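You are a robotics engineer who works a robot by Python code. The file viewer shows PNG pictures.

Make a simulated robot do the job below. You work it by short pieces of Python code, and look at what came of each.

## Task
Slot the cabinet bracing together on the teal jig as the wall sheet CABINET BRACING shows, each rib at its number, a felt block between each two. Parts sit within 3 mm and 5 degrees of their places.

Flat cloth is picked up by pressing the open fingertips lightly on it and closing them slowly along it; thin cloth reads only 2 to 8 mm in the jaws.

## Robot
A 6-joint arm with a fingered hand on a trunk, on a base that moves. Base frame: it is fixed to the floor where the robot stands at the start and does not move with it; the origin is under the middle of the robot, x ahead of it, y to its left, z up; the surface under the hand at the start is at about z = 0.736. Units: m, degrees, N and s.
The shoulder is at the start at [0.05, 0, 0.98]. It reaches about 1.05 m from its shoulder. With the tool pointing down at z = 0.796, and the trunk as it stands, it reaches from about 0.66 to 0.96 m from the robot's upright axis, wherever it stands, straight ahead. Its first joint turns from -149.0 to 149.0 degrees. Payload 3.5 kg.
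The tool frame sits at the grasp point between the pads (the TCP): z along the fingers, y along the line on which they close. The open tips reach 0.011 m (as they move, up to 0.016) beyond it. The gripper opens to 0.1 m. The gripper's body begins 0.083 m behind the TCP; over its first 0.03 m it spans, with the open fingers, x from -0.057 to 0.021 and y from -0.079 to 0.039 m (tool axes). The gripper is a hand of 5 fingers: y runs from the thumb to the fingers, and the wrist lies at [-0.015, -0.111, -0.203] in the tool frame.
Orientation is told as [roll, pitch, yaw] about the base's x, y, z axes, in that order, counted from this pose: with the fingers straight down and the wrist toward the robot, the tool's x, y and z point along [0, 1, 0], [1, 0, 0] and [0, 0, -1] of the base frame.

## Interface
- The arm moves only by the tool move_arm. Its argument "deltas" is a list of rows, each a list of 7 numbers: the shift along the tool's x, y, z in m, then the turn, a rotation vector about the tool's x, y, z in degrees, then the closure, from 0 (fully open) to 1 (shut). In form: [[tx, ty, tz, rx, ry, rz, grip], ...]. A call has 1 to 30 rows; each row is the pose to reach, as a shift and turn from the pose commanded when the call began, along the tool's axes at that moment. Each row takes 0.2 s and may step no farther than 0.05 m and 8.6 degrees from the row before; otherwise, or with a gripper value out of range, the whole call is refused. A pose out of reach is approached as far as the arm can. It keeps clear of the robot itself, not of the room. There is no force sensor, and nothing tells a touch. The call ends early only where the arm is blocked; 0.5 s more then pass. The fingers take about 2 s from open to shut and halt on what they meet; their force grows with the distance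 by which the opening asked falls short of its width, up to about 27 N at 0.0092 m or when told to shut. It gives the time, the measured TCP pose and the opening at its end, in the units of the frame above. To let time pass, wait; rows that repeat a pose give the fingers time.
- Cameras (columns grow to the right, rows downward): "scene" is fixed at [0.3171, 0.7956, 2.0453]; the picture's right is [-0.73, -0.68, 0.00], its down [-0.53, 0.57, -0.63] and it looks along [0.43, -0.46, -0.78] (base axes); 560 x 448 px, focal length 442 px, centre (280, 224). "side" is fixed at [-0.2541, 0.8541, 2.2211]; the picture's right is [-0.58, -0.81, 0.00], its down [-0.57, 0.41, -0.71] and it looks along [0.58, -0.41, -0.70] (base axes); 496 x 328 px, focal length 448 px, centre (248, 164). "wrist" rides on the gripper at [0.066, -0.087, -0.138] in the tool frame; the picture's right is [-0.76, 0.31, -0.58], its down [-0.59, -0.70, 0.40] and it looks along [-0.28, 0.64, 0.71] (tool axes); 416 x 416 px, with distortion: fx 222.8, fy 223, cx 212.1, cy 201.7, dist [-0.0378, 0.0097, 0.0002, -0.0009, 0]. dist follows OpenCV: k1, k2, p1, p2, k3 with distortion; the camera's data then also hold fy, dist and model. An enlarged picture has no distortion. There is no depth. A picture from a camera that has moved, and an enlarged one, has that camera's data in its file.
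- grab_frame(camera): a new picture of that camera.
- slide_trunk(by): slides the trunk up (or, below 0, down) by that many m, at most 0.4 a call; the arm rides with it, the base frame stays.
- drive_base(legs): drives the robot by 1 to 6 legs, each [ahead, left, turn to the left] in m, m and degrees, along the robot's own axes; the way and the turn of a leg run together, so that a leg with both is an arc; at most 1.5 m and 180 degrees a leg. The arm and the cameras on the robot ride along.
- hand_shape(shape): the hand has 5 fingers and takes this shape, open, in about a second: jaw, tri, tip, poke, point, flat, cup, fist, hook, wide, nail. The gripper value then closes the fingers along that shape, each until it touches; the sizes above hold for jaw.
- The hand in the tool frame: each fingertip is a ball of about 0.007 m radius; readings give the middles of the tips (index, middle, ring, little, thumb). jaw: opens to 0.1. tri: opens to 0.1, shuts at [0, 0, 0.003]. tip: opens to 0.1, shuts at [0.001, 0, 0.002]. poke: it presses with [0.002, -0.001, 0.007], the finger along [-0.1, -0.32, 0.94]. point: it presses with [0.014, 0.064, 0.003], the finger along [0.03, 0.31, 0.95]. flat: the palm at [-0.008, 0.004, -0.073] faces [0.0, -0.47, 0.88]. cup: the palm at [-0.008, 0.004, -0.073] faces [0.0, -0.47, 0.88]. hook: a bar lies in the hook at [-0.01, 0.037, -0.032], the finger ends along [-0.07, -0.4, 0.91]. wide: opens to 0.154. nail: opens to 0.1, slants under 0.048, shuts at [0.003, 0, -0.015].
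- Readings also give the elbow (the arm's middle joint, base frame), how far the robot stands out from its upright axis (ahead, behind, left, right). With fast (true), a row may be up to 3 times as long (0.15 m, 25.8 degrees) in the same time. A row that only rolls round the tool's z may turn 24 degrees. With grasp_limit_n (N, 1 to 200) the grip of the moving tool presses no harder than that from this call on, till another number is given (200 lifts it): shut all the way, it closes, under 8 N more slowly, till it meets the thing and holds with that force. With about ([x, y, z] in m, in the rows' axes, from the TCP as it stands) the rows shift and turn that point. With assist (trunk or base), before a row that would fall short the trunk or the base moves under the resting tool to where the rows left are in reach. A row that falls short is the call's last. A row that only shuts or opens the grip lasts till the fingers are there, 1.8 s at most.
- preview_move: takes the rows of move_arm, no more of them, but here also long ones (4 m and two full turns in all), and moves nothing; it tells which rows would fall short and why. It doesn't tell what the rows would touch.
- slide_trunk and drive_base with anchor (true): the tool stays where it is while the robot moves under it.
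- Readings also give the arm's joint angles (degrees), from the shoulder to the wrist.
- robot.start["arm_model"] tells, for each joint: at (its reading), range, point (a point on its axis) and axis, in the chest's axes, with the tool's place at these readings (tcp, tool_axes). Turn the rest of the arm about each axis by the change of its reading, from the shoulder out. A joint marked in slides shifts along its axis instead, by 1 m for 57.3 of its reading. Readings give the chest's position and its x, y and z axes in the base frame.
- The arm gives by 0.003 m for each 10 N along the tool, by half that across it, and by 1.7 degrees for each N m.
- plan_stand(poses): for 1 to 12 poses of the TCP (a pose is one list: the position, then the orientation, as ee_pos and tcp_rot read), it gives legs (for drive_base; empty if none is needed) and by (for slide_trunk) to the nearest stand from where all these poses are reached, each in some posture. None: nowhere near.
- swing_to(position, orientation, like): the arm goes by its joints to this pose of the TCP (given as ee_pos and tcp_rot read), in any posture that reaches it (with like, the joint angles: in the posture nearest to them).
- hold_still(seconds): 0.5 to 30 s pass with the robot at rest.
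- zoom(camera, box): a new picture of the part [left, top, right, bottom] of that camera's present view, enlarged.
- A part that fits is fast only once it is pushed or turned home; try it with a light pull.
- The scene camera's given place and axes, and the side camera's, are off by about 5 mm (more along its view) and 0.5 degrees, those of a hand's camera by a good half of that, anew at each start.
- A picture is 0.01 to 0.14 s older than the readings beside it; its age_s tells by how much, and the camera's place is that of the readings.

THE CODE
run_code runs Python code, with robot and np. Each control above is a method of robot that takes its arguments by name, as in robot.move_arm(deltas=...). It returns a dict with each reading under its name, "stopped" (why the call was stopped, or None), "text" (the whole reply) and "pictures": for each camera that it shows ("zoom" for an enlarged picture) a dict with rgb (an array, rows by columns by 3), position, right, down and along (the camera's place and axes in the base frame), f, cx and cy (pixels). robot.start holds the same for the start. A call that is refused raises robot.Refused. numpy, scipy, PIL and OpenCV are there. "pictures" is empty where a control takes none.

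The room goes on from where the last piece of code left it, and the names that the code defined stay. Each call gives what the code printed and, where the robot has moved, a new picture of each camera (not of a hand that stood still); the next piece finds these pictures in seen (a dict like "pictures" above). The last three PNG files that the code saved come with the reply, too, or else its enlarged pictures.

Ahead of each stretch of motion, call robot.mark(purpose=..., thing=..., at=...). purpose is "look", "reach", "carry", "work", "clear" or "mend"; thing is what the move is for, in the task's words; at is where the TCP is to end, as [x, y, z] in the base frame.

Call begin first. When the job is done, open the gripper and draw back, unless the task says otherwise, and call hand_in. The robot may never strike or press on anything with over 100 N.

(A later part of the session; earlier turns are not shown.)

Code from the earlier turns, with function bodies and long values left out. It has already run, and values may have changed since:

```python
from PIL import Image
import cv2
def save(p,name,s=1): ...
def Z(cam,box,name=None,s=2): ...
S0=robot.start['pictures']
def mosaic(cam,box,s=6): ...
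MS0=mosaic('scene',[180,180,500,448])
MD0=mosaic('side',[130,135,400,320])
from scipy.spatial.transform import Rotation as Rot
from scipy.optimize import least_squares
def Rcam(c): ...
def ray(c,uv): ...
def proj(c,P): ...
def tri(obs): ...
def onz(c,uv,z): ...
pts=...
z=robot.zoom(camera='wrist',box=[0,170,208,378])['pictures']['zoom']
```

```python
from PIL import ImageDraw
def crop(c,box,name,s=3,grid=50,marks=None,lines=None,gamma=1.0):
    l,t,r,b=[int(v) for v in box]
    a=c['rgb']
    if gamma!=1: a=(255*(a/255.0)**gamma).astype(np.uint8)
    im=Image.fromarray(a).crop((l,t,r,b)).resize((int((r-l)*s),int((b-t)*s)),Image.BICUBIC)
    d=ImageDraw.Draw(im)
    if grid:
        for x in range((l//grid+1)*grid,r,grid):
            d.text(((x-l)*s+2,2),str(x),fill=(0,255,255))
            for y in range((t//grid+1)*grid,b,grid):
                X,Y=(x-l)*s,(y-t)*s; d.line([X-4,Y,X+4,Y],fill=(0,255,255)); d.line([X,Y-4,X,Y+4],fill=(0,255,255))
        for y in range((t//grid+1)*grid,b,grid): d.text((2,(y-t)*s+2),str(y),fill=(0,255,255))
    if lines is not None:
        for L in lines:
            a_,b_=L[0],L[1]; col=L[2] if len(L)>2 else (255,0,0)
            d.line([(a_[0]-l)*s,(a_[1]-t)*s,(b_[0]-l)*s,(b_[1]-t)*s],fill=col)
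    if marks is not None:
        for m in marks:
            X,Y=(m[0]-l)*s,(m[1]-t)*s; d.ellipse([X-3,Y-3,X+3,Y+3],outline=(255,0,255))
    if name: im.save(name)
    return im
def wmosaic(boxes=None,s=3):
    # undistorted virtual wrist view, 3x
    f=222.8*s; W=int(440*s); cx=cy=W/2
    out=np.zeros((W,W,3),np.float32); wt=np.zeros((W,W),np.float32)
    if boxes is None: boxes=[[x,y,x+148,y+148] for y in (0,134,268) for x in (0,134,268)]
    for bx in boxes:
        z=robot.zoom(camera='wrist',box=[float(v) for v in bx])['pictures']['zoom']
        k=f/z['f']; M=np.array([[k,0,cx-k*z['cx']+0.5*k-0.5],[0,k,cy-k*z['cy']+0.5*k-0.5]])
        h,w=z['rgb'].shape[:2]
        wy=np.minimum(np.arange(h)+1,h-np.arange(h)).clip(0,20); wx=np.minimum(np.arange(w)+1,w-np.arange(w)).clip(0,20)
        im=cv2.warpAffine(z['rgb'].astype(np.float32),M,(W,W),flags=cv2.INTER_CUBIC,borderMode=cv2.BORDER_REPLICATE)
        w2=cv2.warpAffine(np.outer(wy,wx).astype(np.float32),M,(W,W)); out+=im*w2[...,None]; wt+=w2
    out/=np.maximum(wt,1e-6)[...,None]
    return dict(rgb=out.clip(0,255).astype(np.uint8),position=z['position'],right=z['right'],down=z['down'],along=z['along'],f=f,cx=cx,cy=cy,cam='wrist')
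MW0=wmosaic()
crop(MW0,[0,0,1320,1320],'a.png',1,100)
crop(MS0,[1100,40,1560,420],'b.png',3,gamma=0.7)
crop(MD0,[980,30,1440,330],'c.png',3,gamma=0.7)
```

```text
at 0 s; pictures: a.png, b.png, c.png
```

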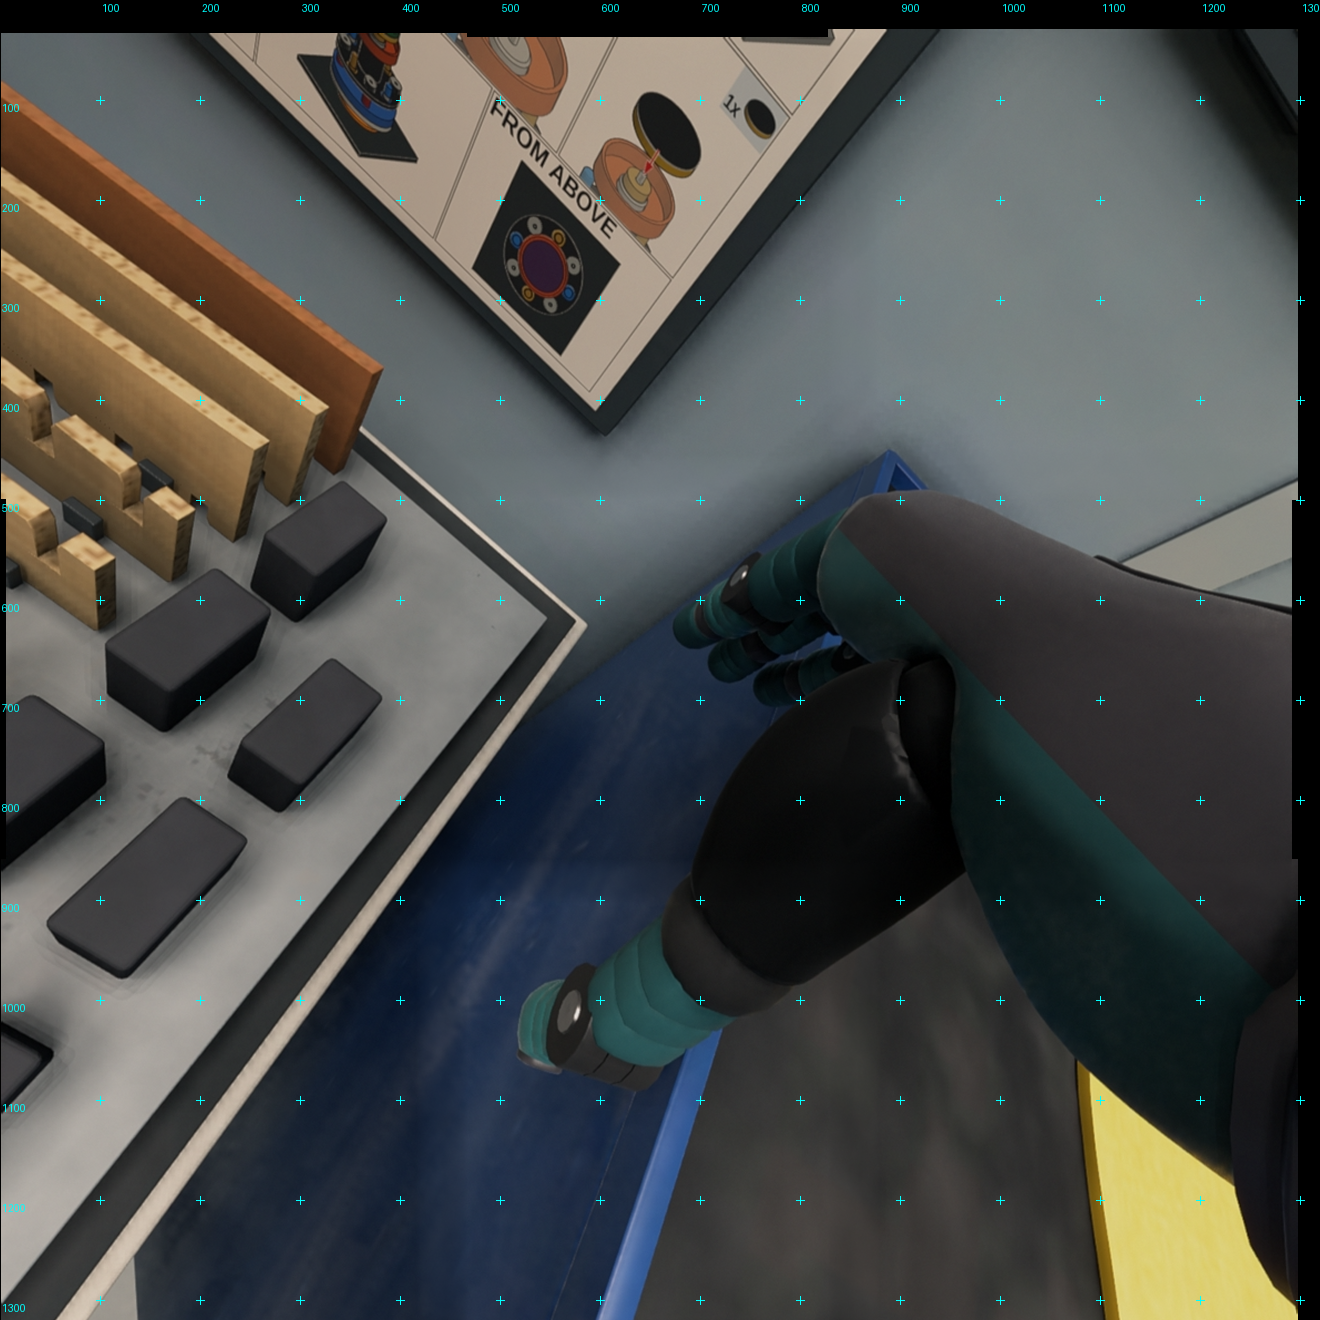

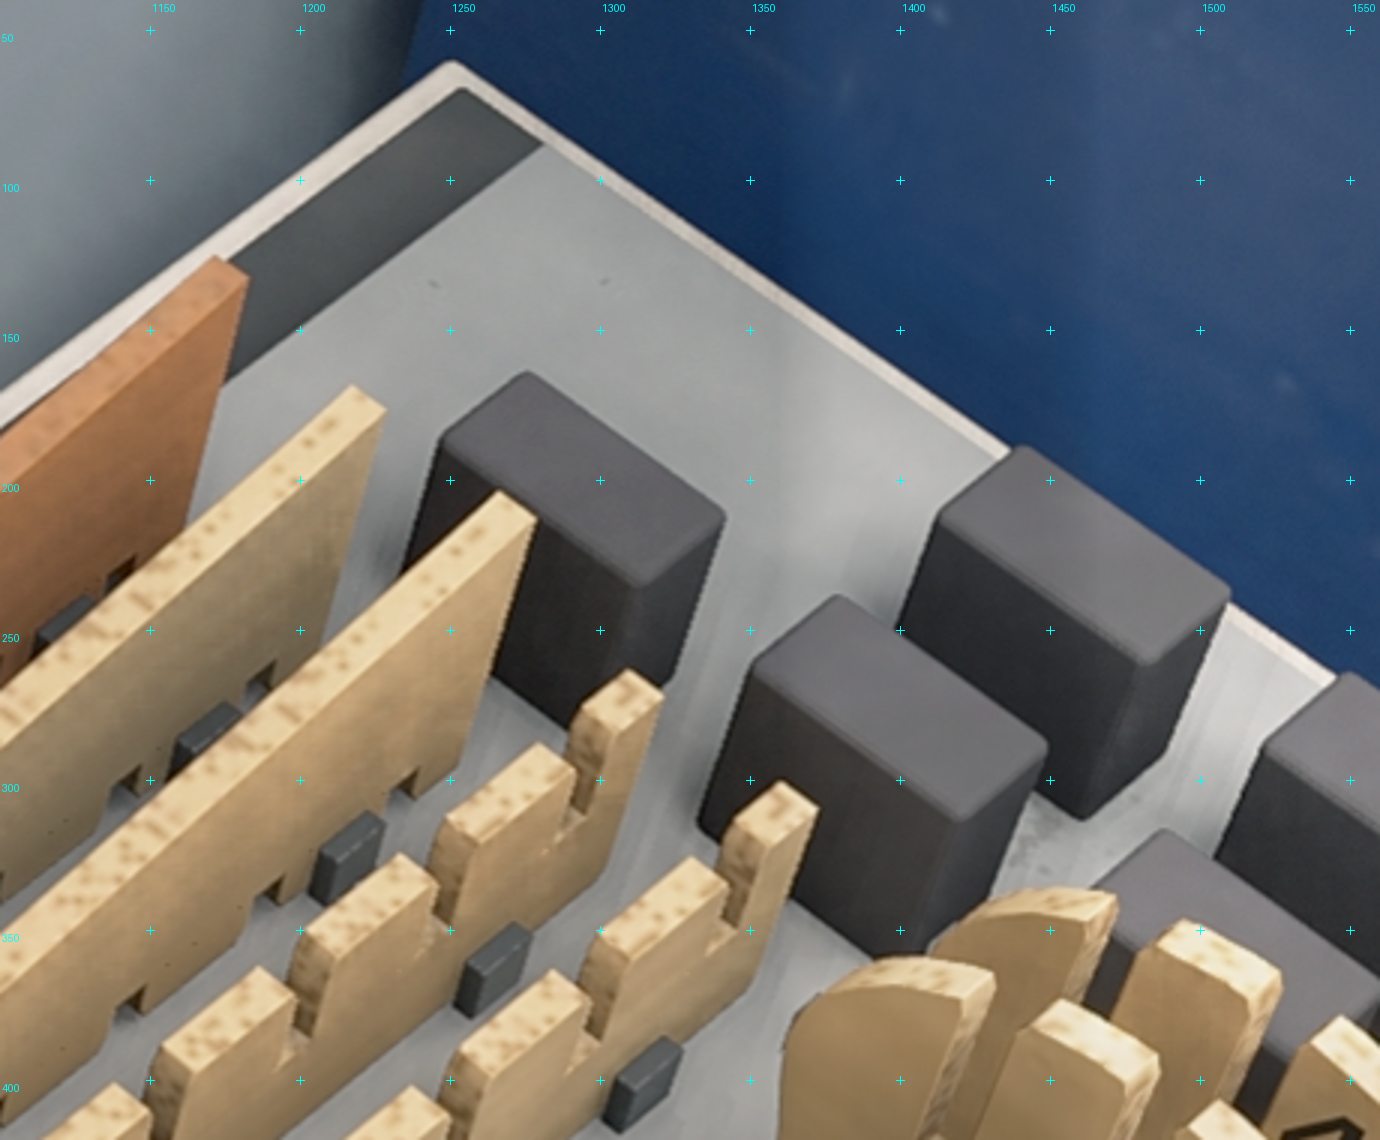

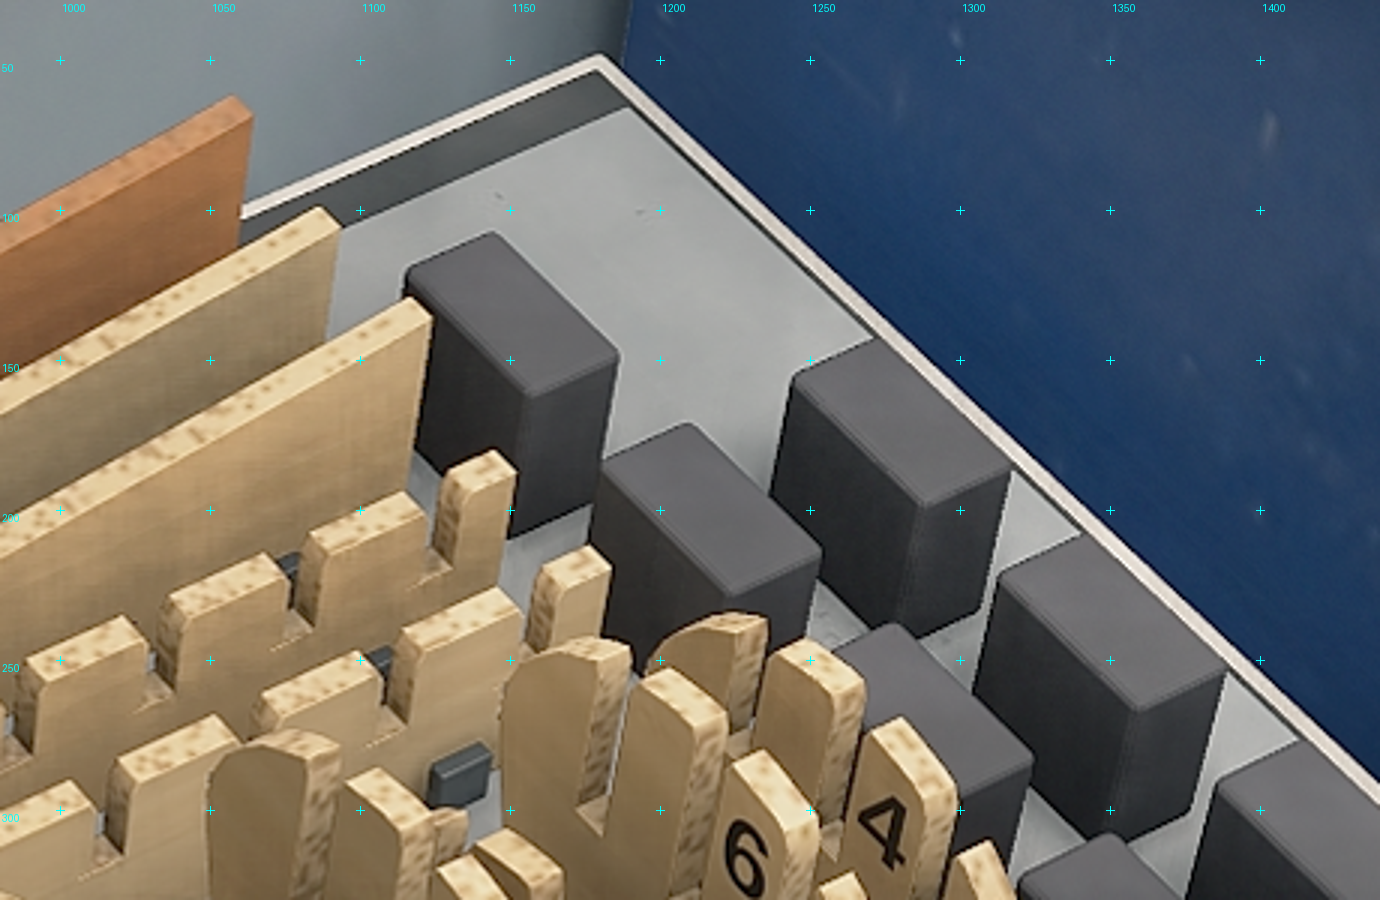

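```python
crop(MW0,[0,320,620,680],'a.png',2.5,gamma=0.7)
HS0=mosaic('scene',[430,120,540,210]); HD0=mosaic('side',[350,90,440,160])
st=robot.start
R0=np.array([[0,1,0],[1,0,0],[0,0,-1.]]).T
def Rtool(rpy): return Rot.from_euler('xyz',rpy,degrees=True).as_matrix()@R0
tips=np.array(st['ee_pos'])+np.array(st['fingertips'])@Rtool(st['tcp_rot']).T
print(tips)
crop(HS0,[0,0,660,540],'b.png',2,marks=proj(HS0,tips),gamma=0.6)
crop(HD0,[0,0,540,420],'c.png',2,marks=proj(HD0,tips),gamma=0.6)
print(proj(MW0,tips))
```

```text
[[ 0.6774 -0.3977  0.9759]
 [ 0.6793 -0.4145  0.9726]
 [ 0.6794 -0.4306  0.9759]
 [ 0.6759 -0.4464  0.9971]
 [ 0.5647 -0.4034  0.9734]]
[[ 686.6508  635.3522]
 [ 721.1854  667.0788]
 [ 764.1675  691.9412]
 [ 846.6575  704.9706]
 [ 545.4249 1030.8601]]
at 0 s; pictures: a.png, b.png, c.png
```

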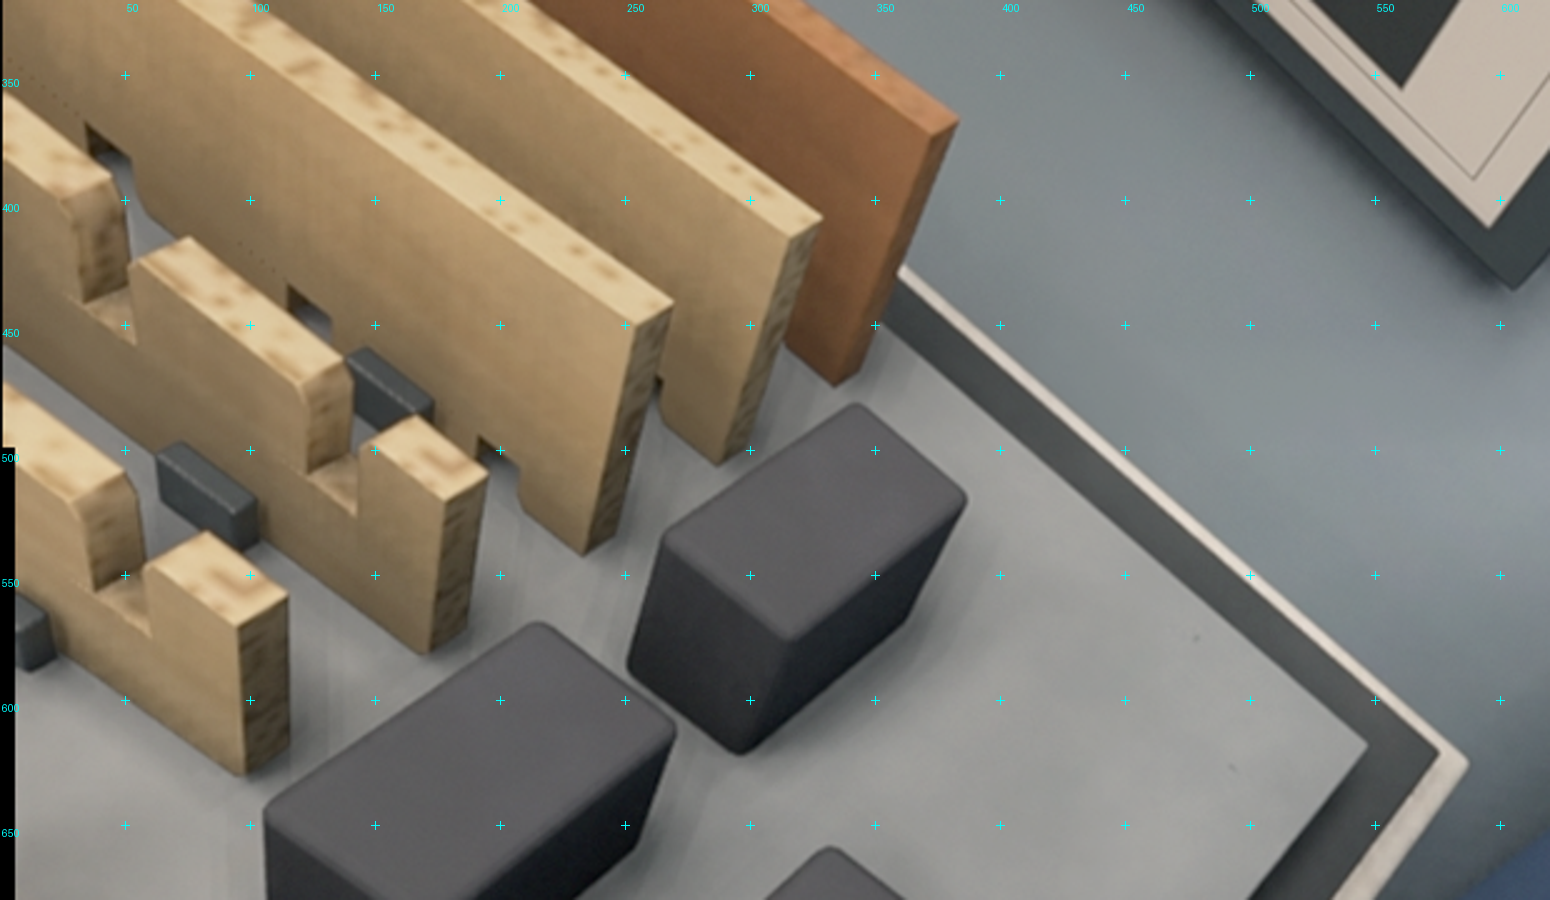

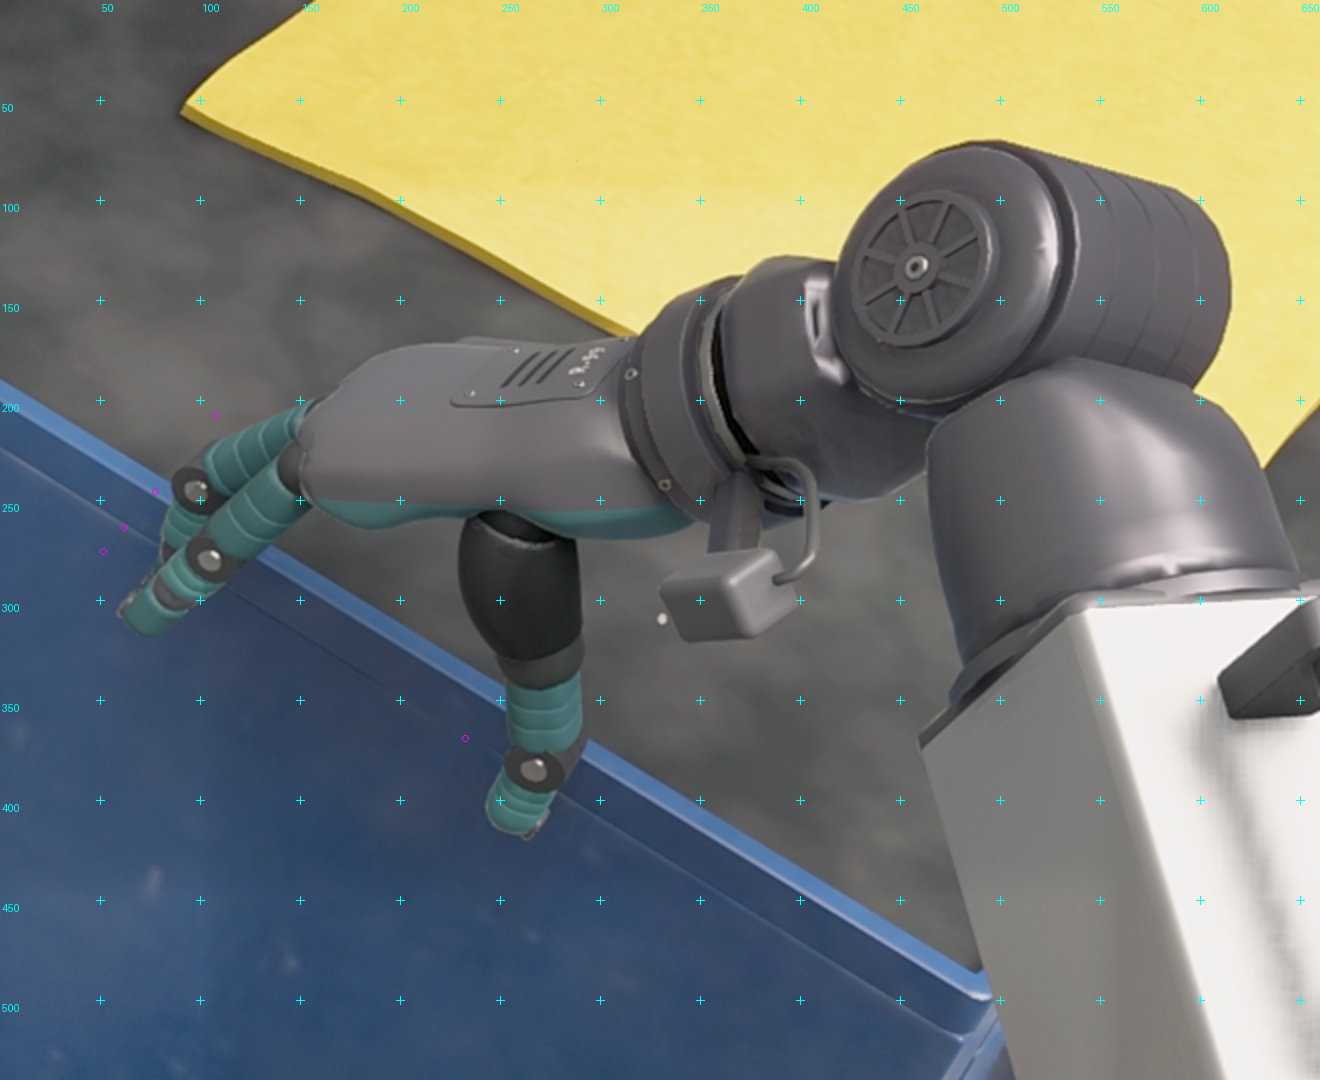

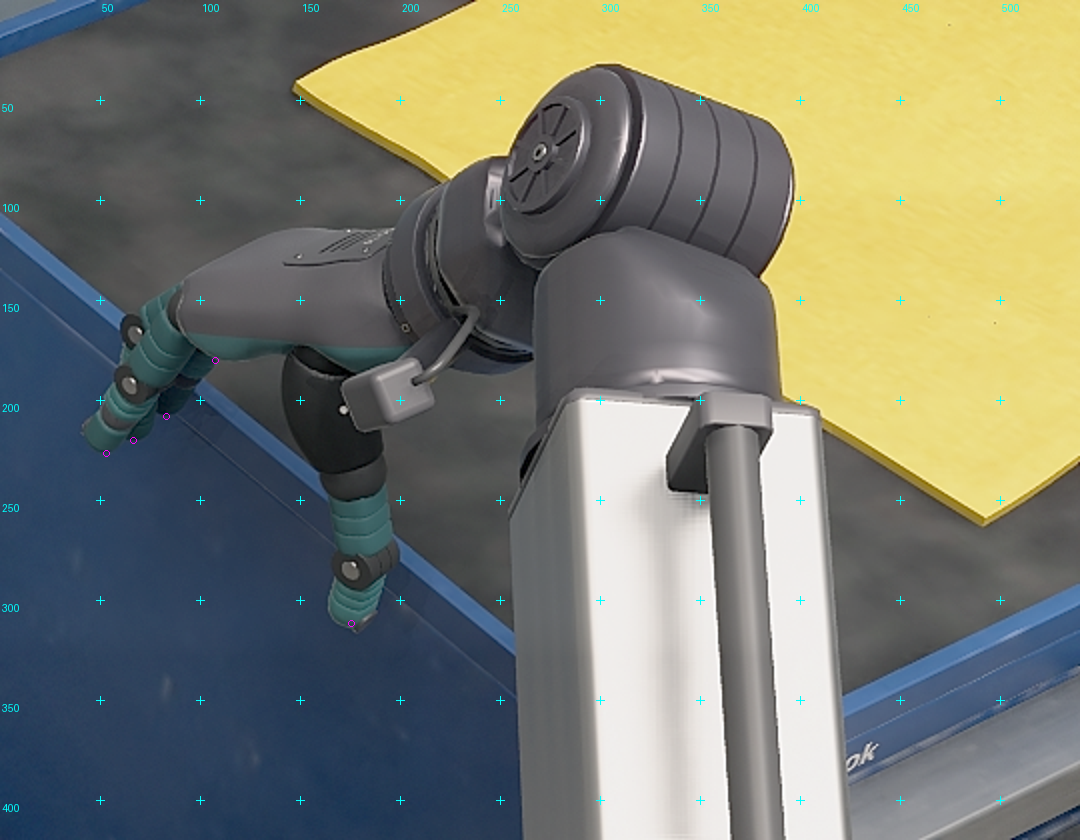

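```python
crop(MS0,[720,400,1180,760],'a.png',3,gamma=0.7)
crop(MD0,[640,220,1000,560],'b.png',3.5,gamma=0.7)
crop(MS0,[1040,320,1640,900],'c.png',2.5,gamma=0.7)
```

```text
at 0 s; pictures: a.png, b.png, c.png
```

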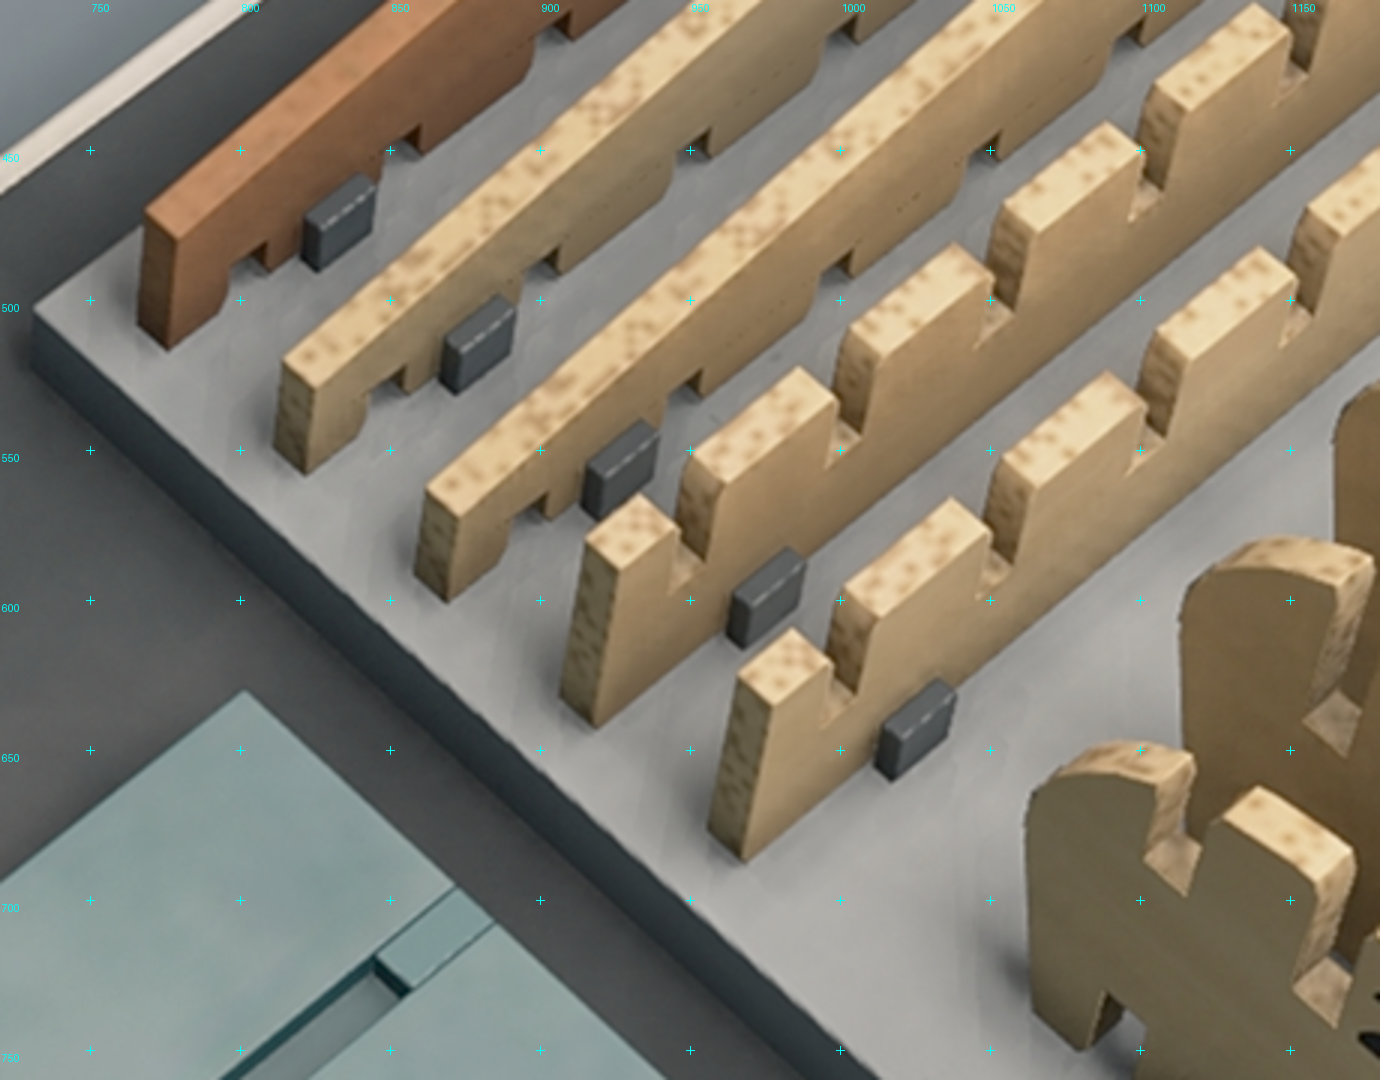

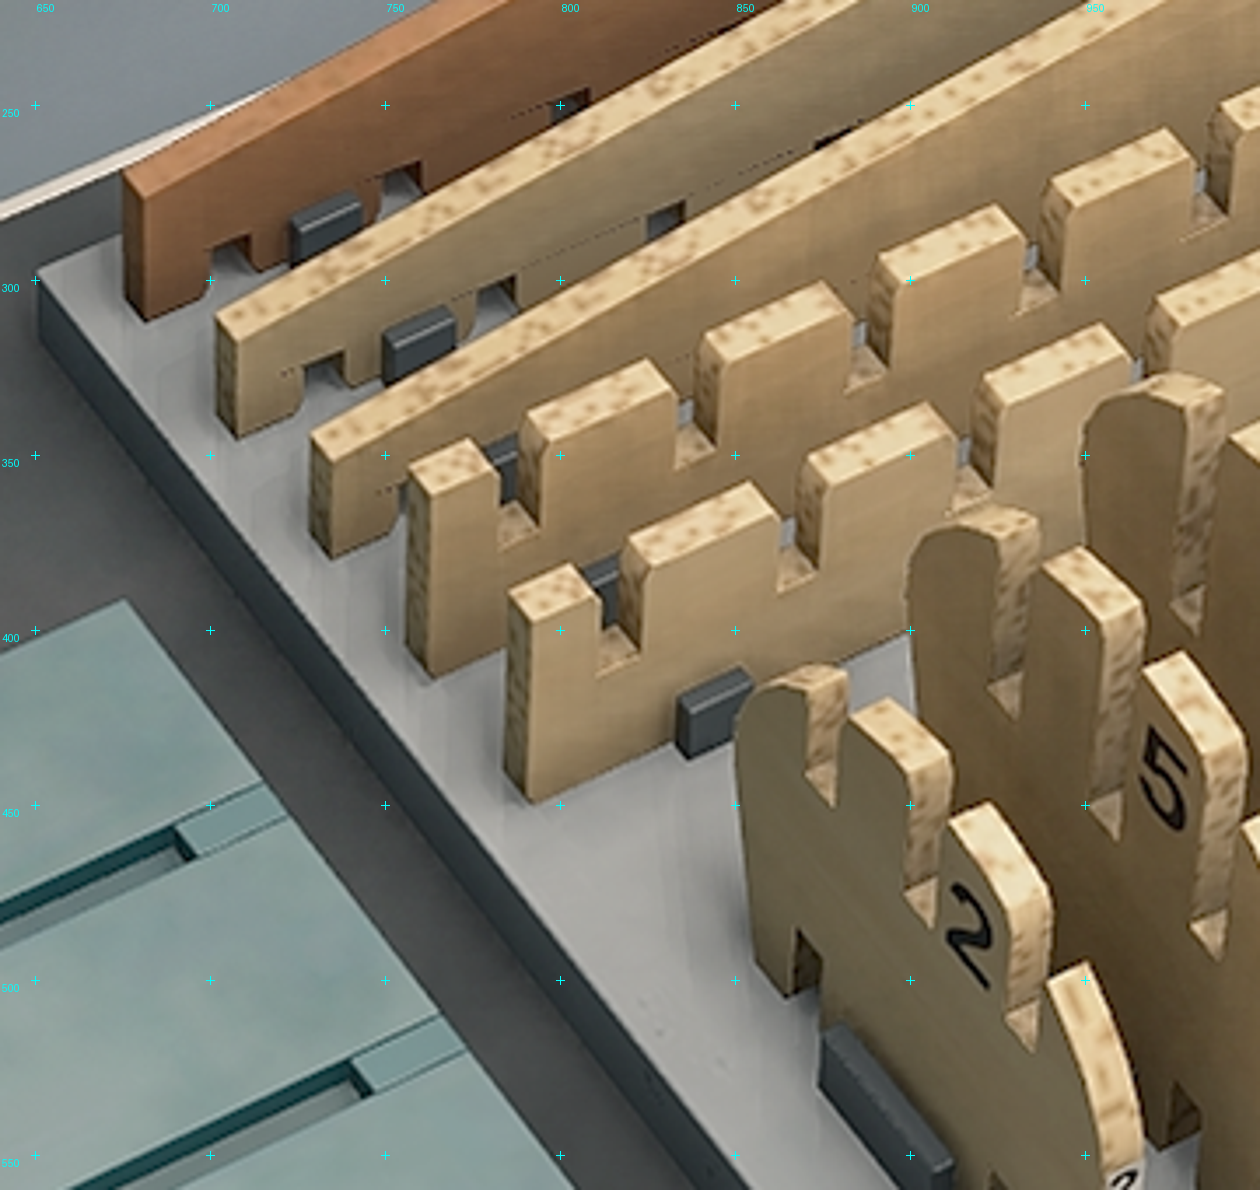

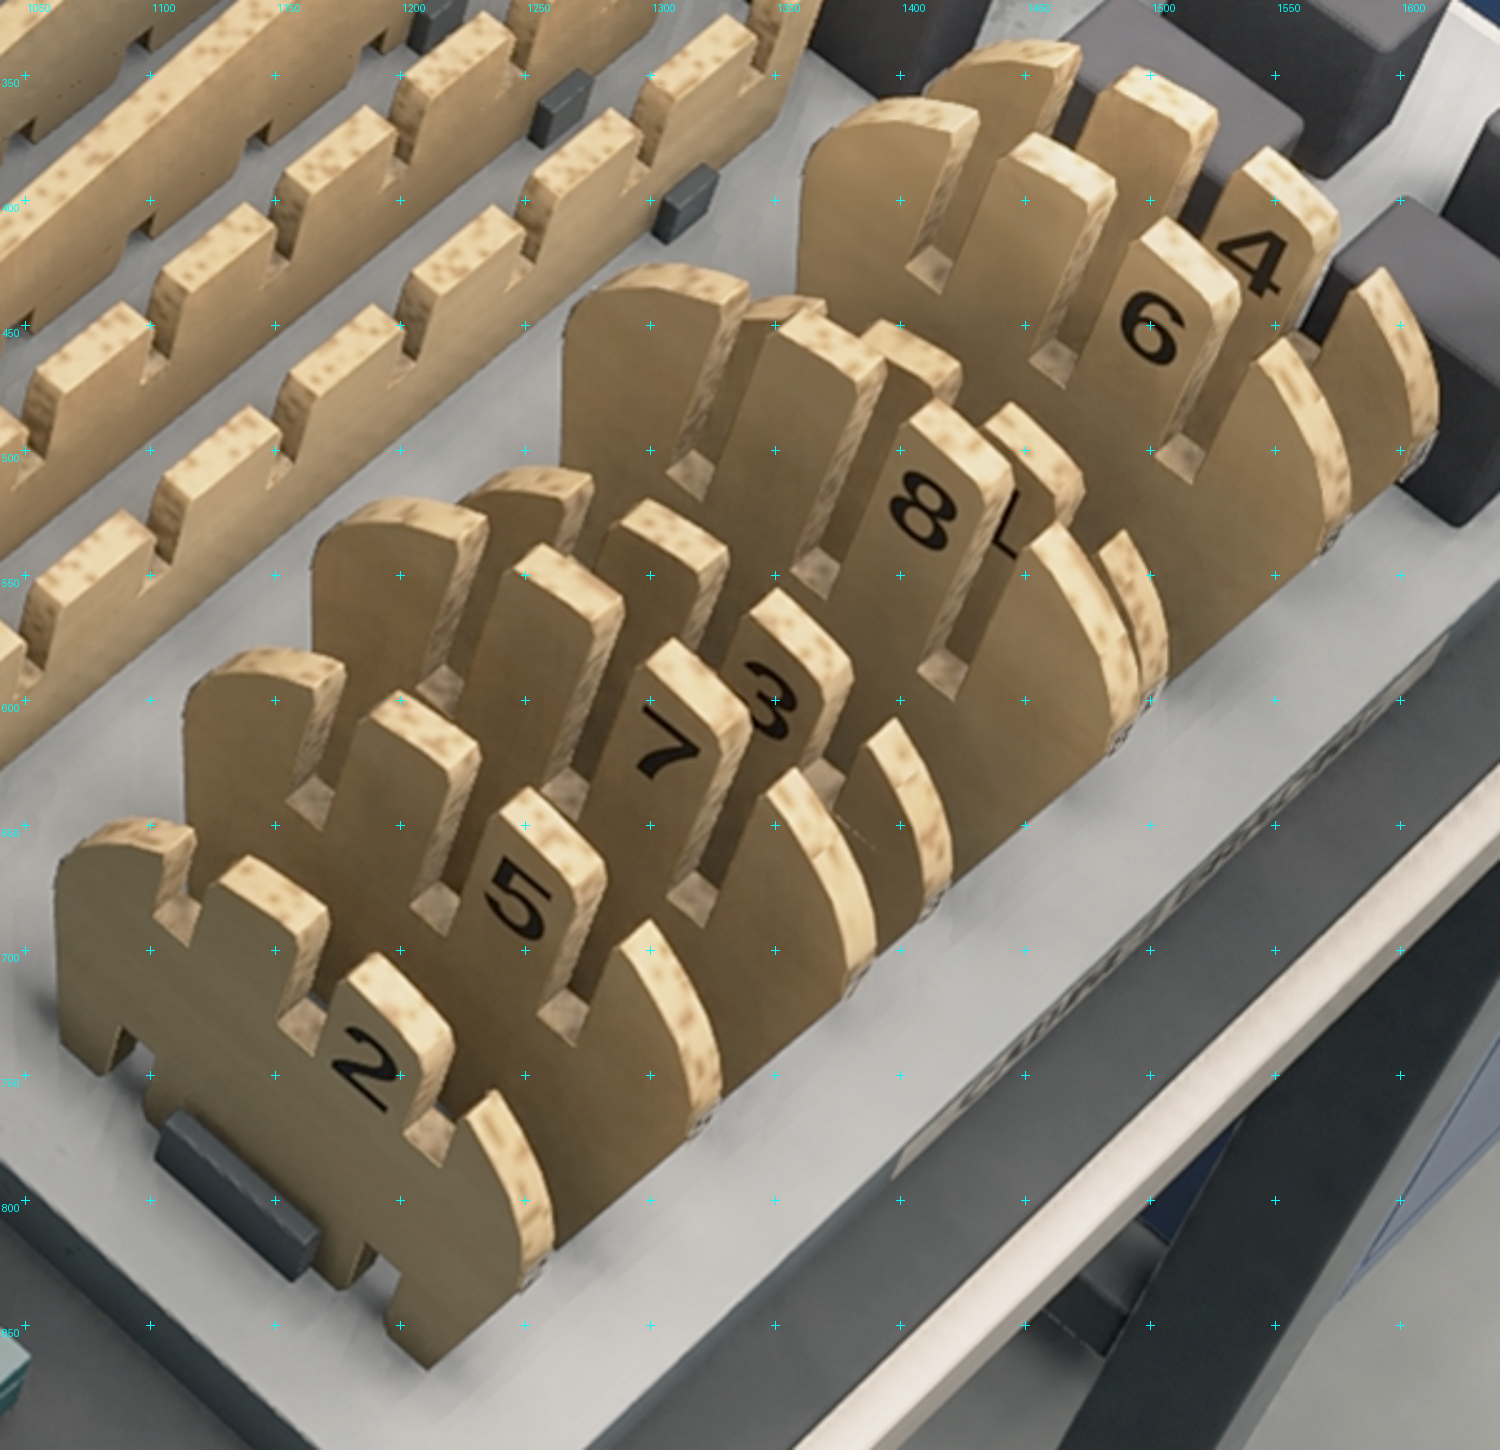

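```python
def cc(o,s,p): return (o[0]+p[0]/s,o[1]+p[1]/s)
def Rz(a): c,s=np.cos(a),np.sin(a); return np.array([[c,-s,0],[s,c,0],[0,0,1.]])
def corr(c,d):
    # d: 3 shift (cam axes), 3 rot (cam axes)
    R=Rcam(c); R2=Rot.from_rotvec(d[3:6]).as_matrix()@R
    o=dict(c); o['position']=np.array(c['position'])+R.T@d[:3]; o['right'],o['down'],o['along']=R2; return o
OBS=[]
def add(c,o,s,d,sig=0.7):
    for k,p in d.items(): OBS.append((c,k,cc(o,s,p),sig))
add(MS0,(1100,40),3,{'4RTf':(216,255),'4RTn':(250,277),'3RTf':(353,385),'3RTn':(387,409),'2RTf':(501,491),'2RTn':(538,517),'1RTf':(630,670),'1RTn':(664,694),'0RTf':(783,781),'0RTn':(819,806),'tab_fr':(452,59),'tray_fr':(543,145),'sp1':(434,285),'sp2':(605,281)})
add(MD0,(980,30),3,{'4RTf':(233,95),'4RTn':(254,116),'3RTf':(320,206),'3RTn':(342,228),'2RTf':(410,296),'2RTn':(432,318),'1RTf':(495,450),'1RTn':(517,472),'0RTf':(590,545),'0RTn':(612,567),'tab_fr':(600,53),'tray_fr':(630,107),'sp1':(499,197),'sp2':(641,212)})
add(MW0,(0,320),2.5,{'4RTf':(960,120),'4RTn':(932,138),'4RBn':(835,387),'3RTf':(823,217),'3RTn':(790,237),'3RBn':(718,466),'2RTf':(673,303),'2RTn':(636,326),'2RBn':(584,556),'1RTf':(488,472),'1RTn':(444,501),'1RBn':(425,655),'0RTf':(288,595),'0RTn':(238,627),'0RBn':(243,777),'tab_fr':(1471,763),'tray_fr':(1368,745),'sp1':(1196,637),'sp2':(1232,768)})
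add(MS0,(720,400),3,{'4LTf':(144,211),'4LTn':(177,239),'4LBn':(168,350),'3LTf':(281,359),'3LTn':(315,388),'3LBn':(306,475),'2LTf':(425,487),'2LTn':(460,517),'2LBn':(448,603),'1LTf':(585,541),'1LTn':(620,571),'1LBn':(596,729),'0LTf':(737,676),'0LTn':(773,707),'0LBn':(744,862),'tray_fl':(33,307),'jig_fr':(245,689)})
add(MD0,(640,220),3.5,{'4LTf':(123,171),'4LTn':(145,199),'4LBn':(146,322),'3LTf':(215,315),'3LTn':(237,342),'3LBn':(237,439),'2LTf':(309,433),'2LTn':(332,462),'2LBn':(332,560),'1LTf':(409,466),'1LTn':(432,495),'1LBn':(431,680),'0LTf':(508,594),'0LTn':(532,623),'0LBn':(531,804),'tray_fl':(37,271),'jig_fr':(125,599)})
for k in ['jig_fl','jig_nr','jig_nl','tray_nl','tab_fl','tab_nr']:
    OBS.append((MS0,k,pts[k][0],1.2));OBS.append((MD0,k,pts[k][1],1.2))
add(HS0,(0,0),2,{'tip0':(150,612),'tip4':(515,808)},4); add(HD0,(0,0),2,{'tip0':(103,432),'tip4':(353,606)},4)
add(MW0,(0,0),1,{'tip0':(696,626),'tip4':(549,1022)},8)
P0=dict(tx=0.5,ty=0.14,tz=0.756,tpsi=-0.09,tLx=0.35,tLy=0.5,t=0.009,L=0.32,jx=0.7,jy=0.35,jz=0.756,jpsi=-0.09,jW=0.18,jL=0.37,bx=0.4,by=-0.35,bz=0.736,bpsi=-0.09,bW=0.43,bL=0.96,s1u=0.3,s1v=-0.45,s2u=0.3,s2v=-0.45,
 hc=0.05,hrL=0.03,hrR=0.07,hsL=0.04,hsR=0.08)
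for i in range(5): P0[f'u{i}']=0.18+0.036*i; P0[f'v{i}']=-0.02
for c in 'sdw':
    for i in range(6): P0[f'{c}{i}']=0.0
def point(k,p):
    T=lambda u,v,w: np.array([p['tx'],p['ty'],p['tz']])+Rz(p['tpsi'])@np.array([u,v,w])
    if k[0].isdigit():
        i=int(k[0]); u=p[f'u{i}']+(p['t']/2 if k[3]=='f' else -p['t']/2); v=p[f'v{i}']-(p['L'] if k[1]=='R' else 0)
        h=0 if k[2]=='B' else (p['hc'] if i<2 else p['hr'+k[1]] if i<4 else p['hs'+k[1]])
        return T(u,v,h)
    if k.startswith('tray'): return T(p['tLx'] if k[5]=='f' else 0,-p['tLy'] if k[6]=='r' else 0,0)
    if k.startswith('jig'): return np.array([p['jx'],p['jy'],p['jz']])+Rz(p['jpsi'])@np.array([p['jW']/2*(1 if k[4]=='f' else -1),p['jL']/2*(1 if k[5]=='l' else -1),0])
    if k.startswith('tab'): return np.array([p['bx'],p['by'],p['bz']])+Rz(p['bpsi'])@np.array([p['bW']*(k[4]=='f'),p['bL']*(k[5]=='l'),0])
    if k.startswith('sp'): return T(p[f's{k[2]}u'],p[f's{k[2]}v'],0)
    if k.startswith('tip'): return tips[int(k[3])]
CK={'scene':'s','side':'d','wrist':'w'}
def cal(c,p): return corr(c,np.array([p[CK[c['cam']]+str(i)] for i in range(6)]))
def priors(p):
    r=[]
    for c,a,b in (('s',0.005,0.5),('d',0.005,0.5),('w',0.003,0.3)):
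        r+= [p[c+'0']/a,p[c+'1']/a,p[c+'2']/a/1.5]+[np.degrees(p[c+str(i)])/b for i in (3,4,5)]
    return r
keys=list(P0)
def res(x):
    p=dict(zip(keys,x)); r=[]; cache={}
    for c,k,uv,sig in OBS:
        if id(c) not in cache: cache[id(c)]=cal(c,p)
        r+=list((proj(cache[id(c)],point(k,p))-uv)/sig)
    return np.array(r+priors(p))
sol=least_squares(res,[P0[k] for k in keys],x_scale=0.001)
P=dict(zip(keys,sol.x)); cov=np.linalg.inv(sol.jac.T@sol.jac)
print(np.sqrt(np.mean(sol.fun**2)))
for k,s in zip(keys,np.sqrt(np.diag(cov))): print(k,round(P[k],4),round(s,4),end=' | ')
print()
for i,o in enumerate(OBS):
    if np.hypot(*sol.fun[2*i:2*i+2])>1.5: print(o[0]['cam'],o[1],sol.fun[2*i:2*i+2]*o[3])
```

```text
0.656939116990191
tx 0.4977 0.0018 | ty 0.1421 0.0019 | tz 0.7595 0.0026 | tpsi -0.0909 0.0029 | tLx 0.3697 0.0014 | tLy 0.4994 0.0017 | t 0.0089 0.0001 | L 0.3366 0.0011 | jx 0.7019 0.0025 | jy 0.3439 0.0023 | jz 0.7604 0.003 | jpsi -0.0904 0.003 | jW 0.1904 0.0008 | jL 0.3797 0.0014 | bx 0.4155 0.0013 | by -0.3819 0.0022 | bz 0.7298 0.0029 | bpsi -0.091 0.003 | bW 0.4489 0.0017 | bL 0.9986 0.0034 | s1u 0.3589 0.0014 | s1v -0.4483 0.0015 | s2u 0.335 0.0013 | s2v -0.4771 0.0016 | hc 0.056 0.0004 | hrL 0.0297 0.0004 | hrR 0.0776 0.0004 | hsL 0.038 0.0005 | hsR 0.0854 0.0005 | u0 0.1978 0.0009 | v0 -0.0134 0.0004 | u1 0.2358 0.001 | v1 -0.0131 0.0003 | u2 0.2736 0.0011 | v2 -0.013 0.0003 | u3 0.3117 0.0012 | v3 -0.0127 0.0003 | u4 0.3496 0.0013 | v4 -0.0126 0.0004 | s0 -0.0014 0.0031 | s1 -0.0044 0.0025 | s2 0.0066 0.0045 | s3 -0.0078 0.0014 | s4 0.005 0.0018 | s5 0.0047 0.0027 | d0 -0.0014 0.0036 | d1 0.0004 0.0028 | d2 -0.0037 0.0056 | d3 0.0027 0.0014 | d4 -0.0004 0.0018 | d5 -0.0032 0.0024 | w0 -0.0007 0.0011 | w1 0.0017 0.0014 | w2 0.0008 0.0023 | w3 -0.0007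 0.0027 | w4 0.0055 0.0023 | w5 0.0035 0.0027 | 
scene tray_fr [ 1.3314 -1.0218]
wrist 1RBn [0.807  1.3737]
wrist 0RTn [-1.0784 -0.5725]
wrist 0RBn [0.7389 1.2704]
scene 1LBn [-1.347   0.8936]
scene 0LTf [ 0.3952 -1.0073]
scene 0LBn [-0.9623  0.8372]
scene tray_nl [2.2001 0.3016]
side tray_nl [-1.2184 -2.4379]
at 0 s; pictures: none, as the robot has not moved
```

```python
def rect(c,O,ex,ey,xr,yr,ppm=4,grid=10,gamma=0.7,name=None):
    # view on plane O+x*ex+y*ey (mm ranges); y up
    xs=np.arange(xr[0],xr[1],1/ppm)+0.5/ppm; ys=np.arange(yr[1],yr[0],-1/ppm)-0.5/ppm
    X,Y=np.meshgrid(xs,ys); W=O+X.reshape(-1,1)*1e-3*np.array(ex)+Y.reshape(-1,1)*1e-3*np.array(ey)
    uv=proj(c,W).reshape(*X.shape,2).astype(np.float32)-0.5
    a=cv2.remap(c['rgb'],uv[...,0],uv[...,1],cv2.INTER_CUBIC)
    a=(255*(a/255.0)**gamma).astype(np.uint8)
    im=Image.fromarray(a); d=ImageDraw.Draw(im)
    if grid:
        gx=np.arange(np.ceil(xr[0]/grid)*grid,xr[1],grid); gy=np.arange(np.ceil(yr[0]/grid)*grid,yr[1],grid)
        for x in gx:
            d.text(((x-xr[0])*ppm+2,2),str(int(x)),fill=(0,255,255))
            for y in gy:
                X,Y=(x-xr[0])*ppm,(yr[1]-y)*ppm; d.line([X-2,Y,X+2,Y],fill=(0,255,255)); d.line([X,Y-2,X,Y+2],fill=(0,255,255))
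        for y in gy: d.text((2,(yr[1]-y)*ppm+2),str(int(y)),fill=(0,255,255))
    if name: im.save(name)
    return im
def stack(ims,name,vert=True):
    W=max(i.width for i in ims) if vert else sum(i.width+4 for i in ims); H=sum(i.height+4 for i in ims) if vert else max(i.height for i in ims)
    o=Image.new('RGB',(W,H)); q=0
    for i in ims:
        o.paste(i,(0,q) if vert else (q,0)); q+=(i.height if vert else i.width)+4
    o.save(name); return o
cs,cd,cw=cal(MS0,P),cal(MD0,P),cal(MW0,P)
TR=Rz(P['tpsi']); TO=np.array([P['tx'],P['ty'],P['tz']]); eu,ev,ez=TR.T
ims=[]
for i,h in ((0,70),(2,90),(4,95)):
    for c in (cs,cd): ims.append(rect(c,TO+eu*(P[f'u{i}']-P['t']/2)+ev*(P[f'v{i}']-P['L']/2),-ev,ez,(-180,180),(-10,h),ppm=4.5))
stack(ims[:4],'a.png'); stack(ims[4:],'b.png')
JR=Rz(P['jpsi']); JO=np.array([P['jx'],P['jy'],P['jz']])
stack([rect(c,JO,-JR[:,1],JR[:,0],(-200,200),(-105,105),ppm=4) for c in (cs,cd)],'c.png')
```

```text
at 0 s; pictures: a.png, b.png, c.png
```

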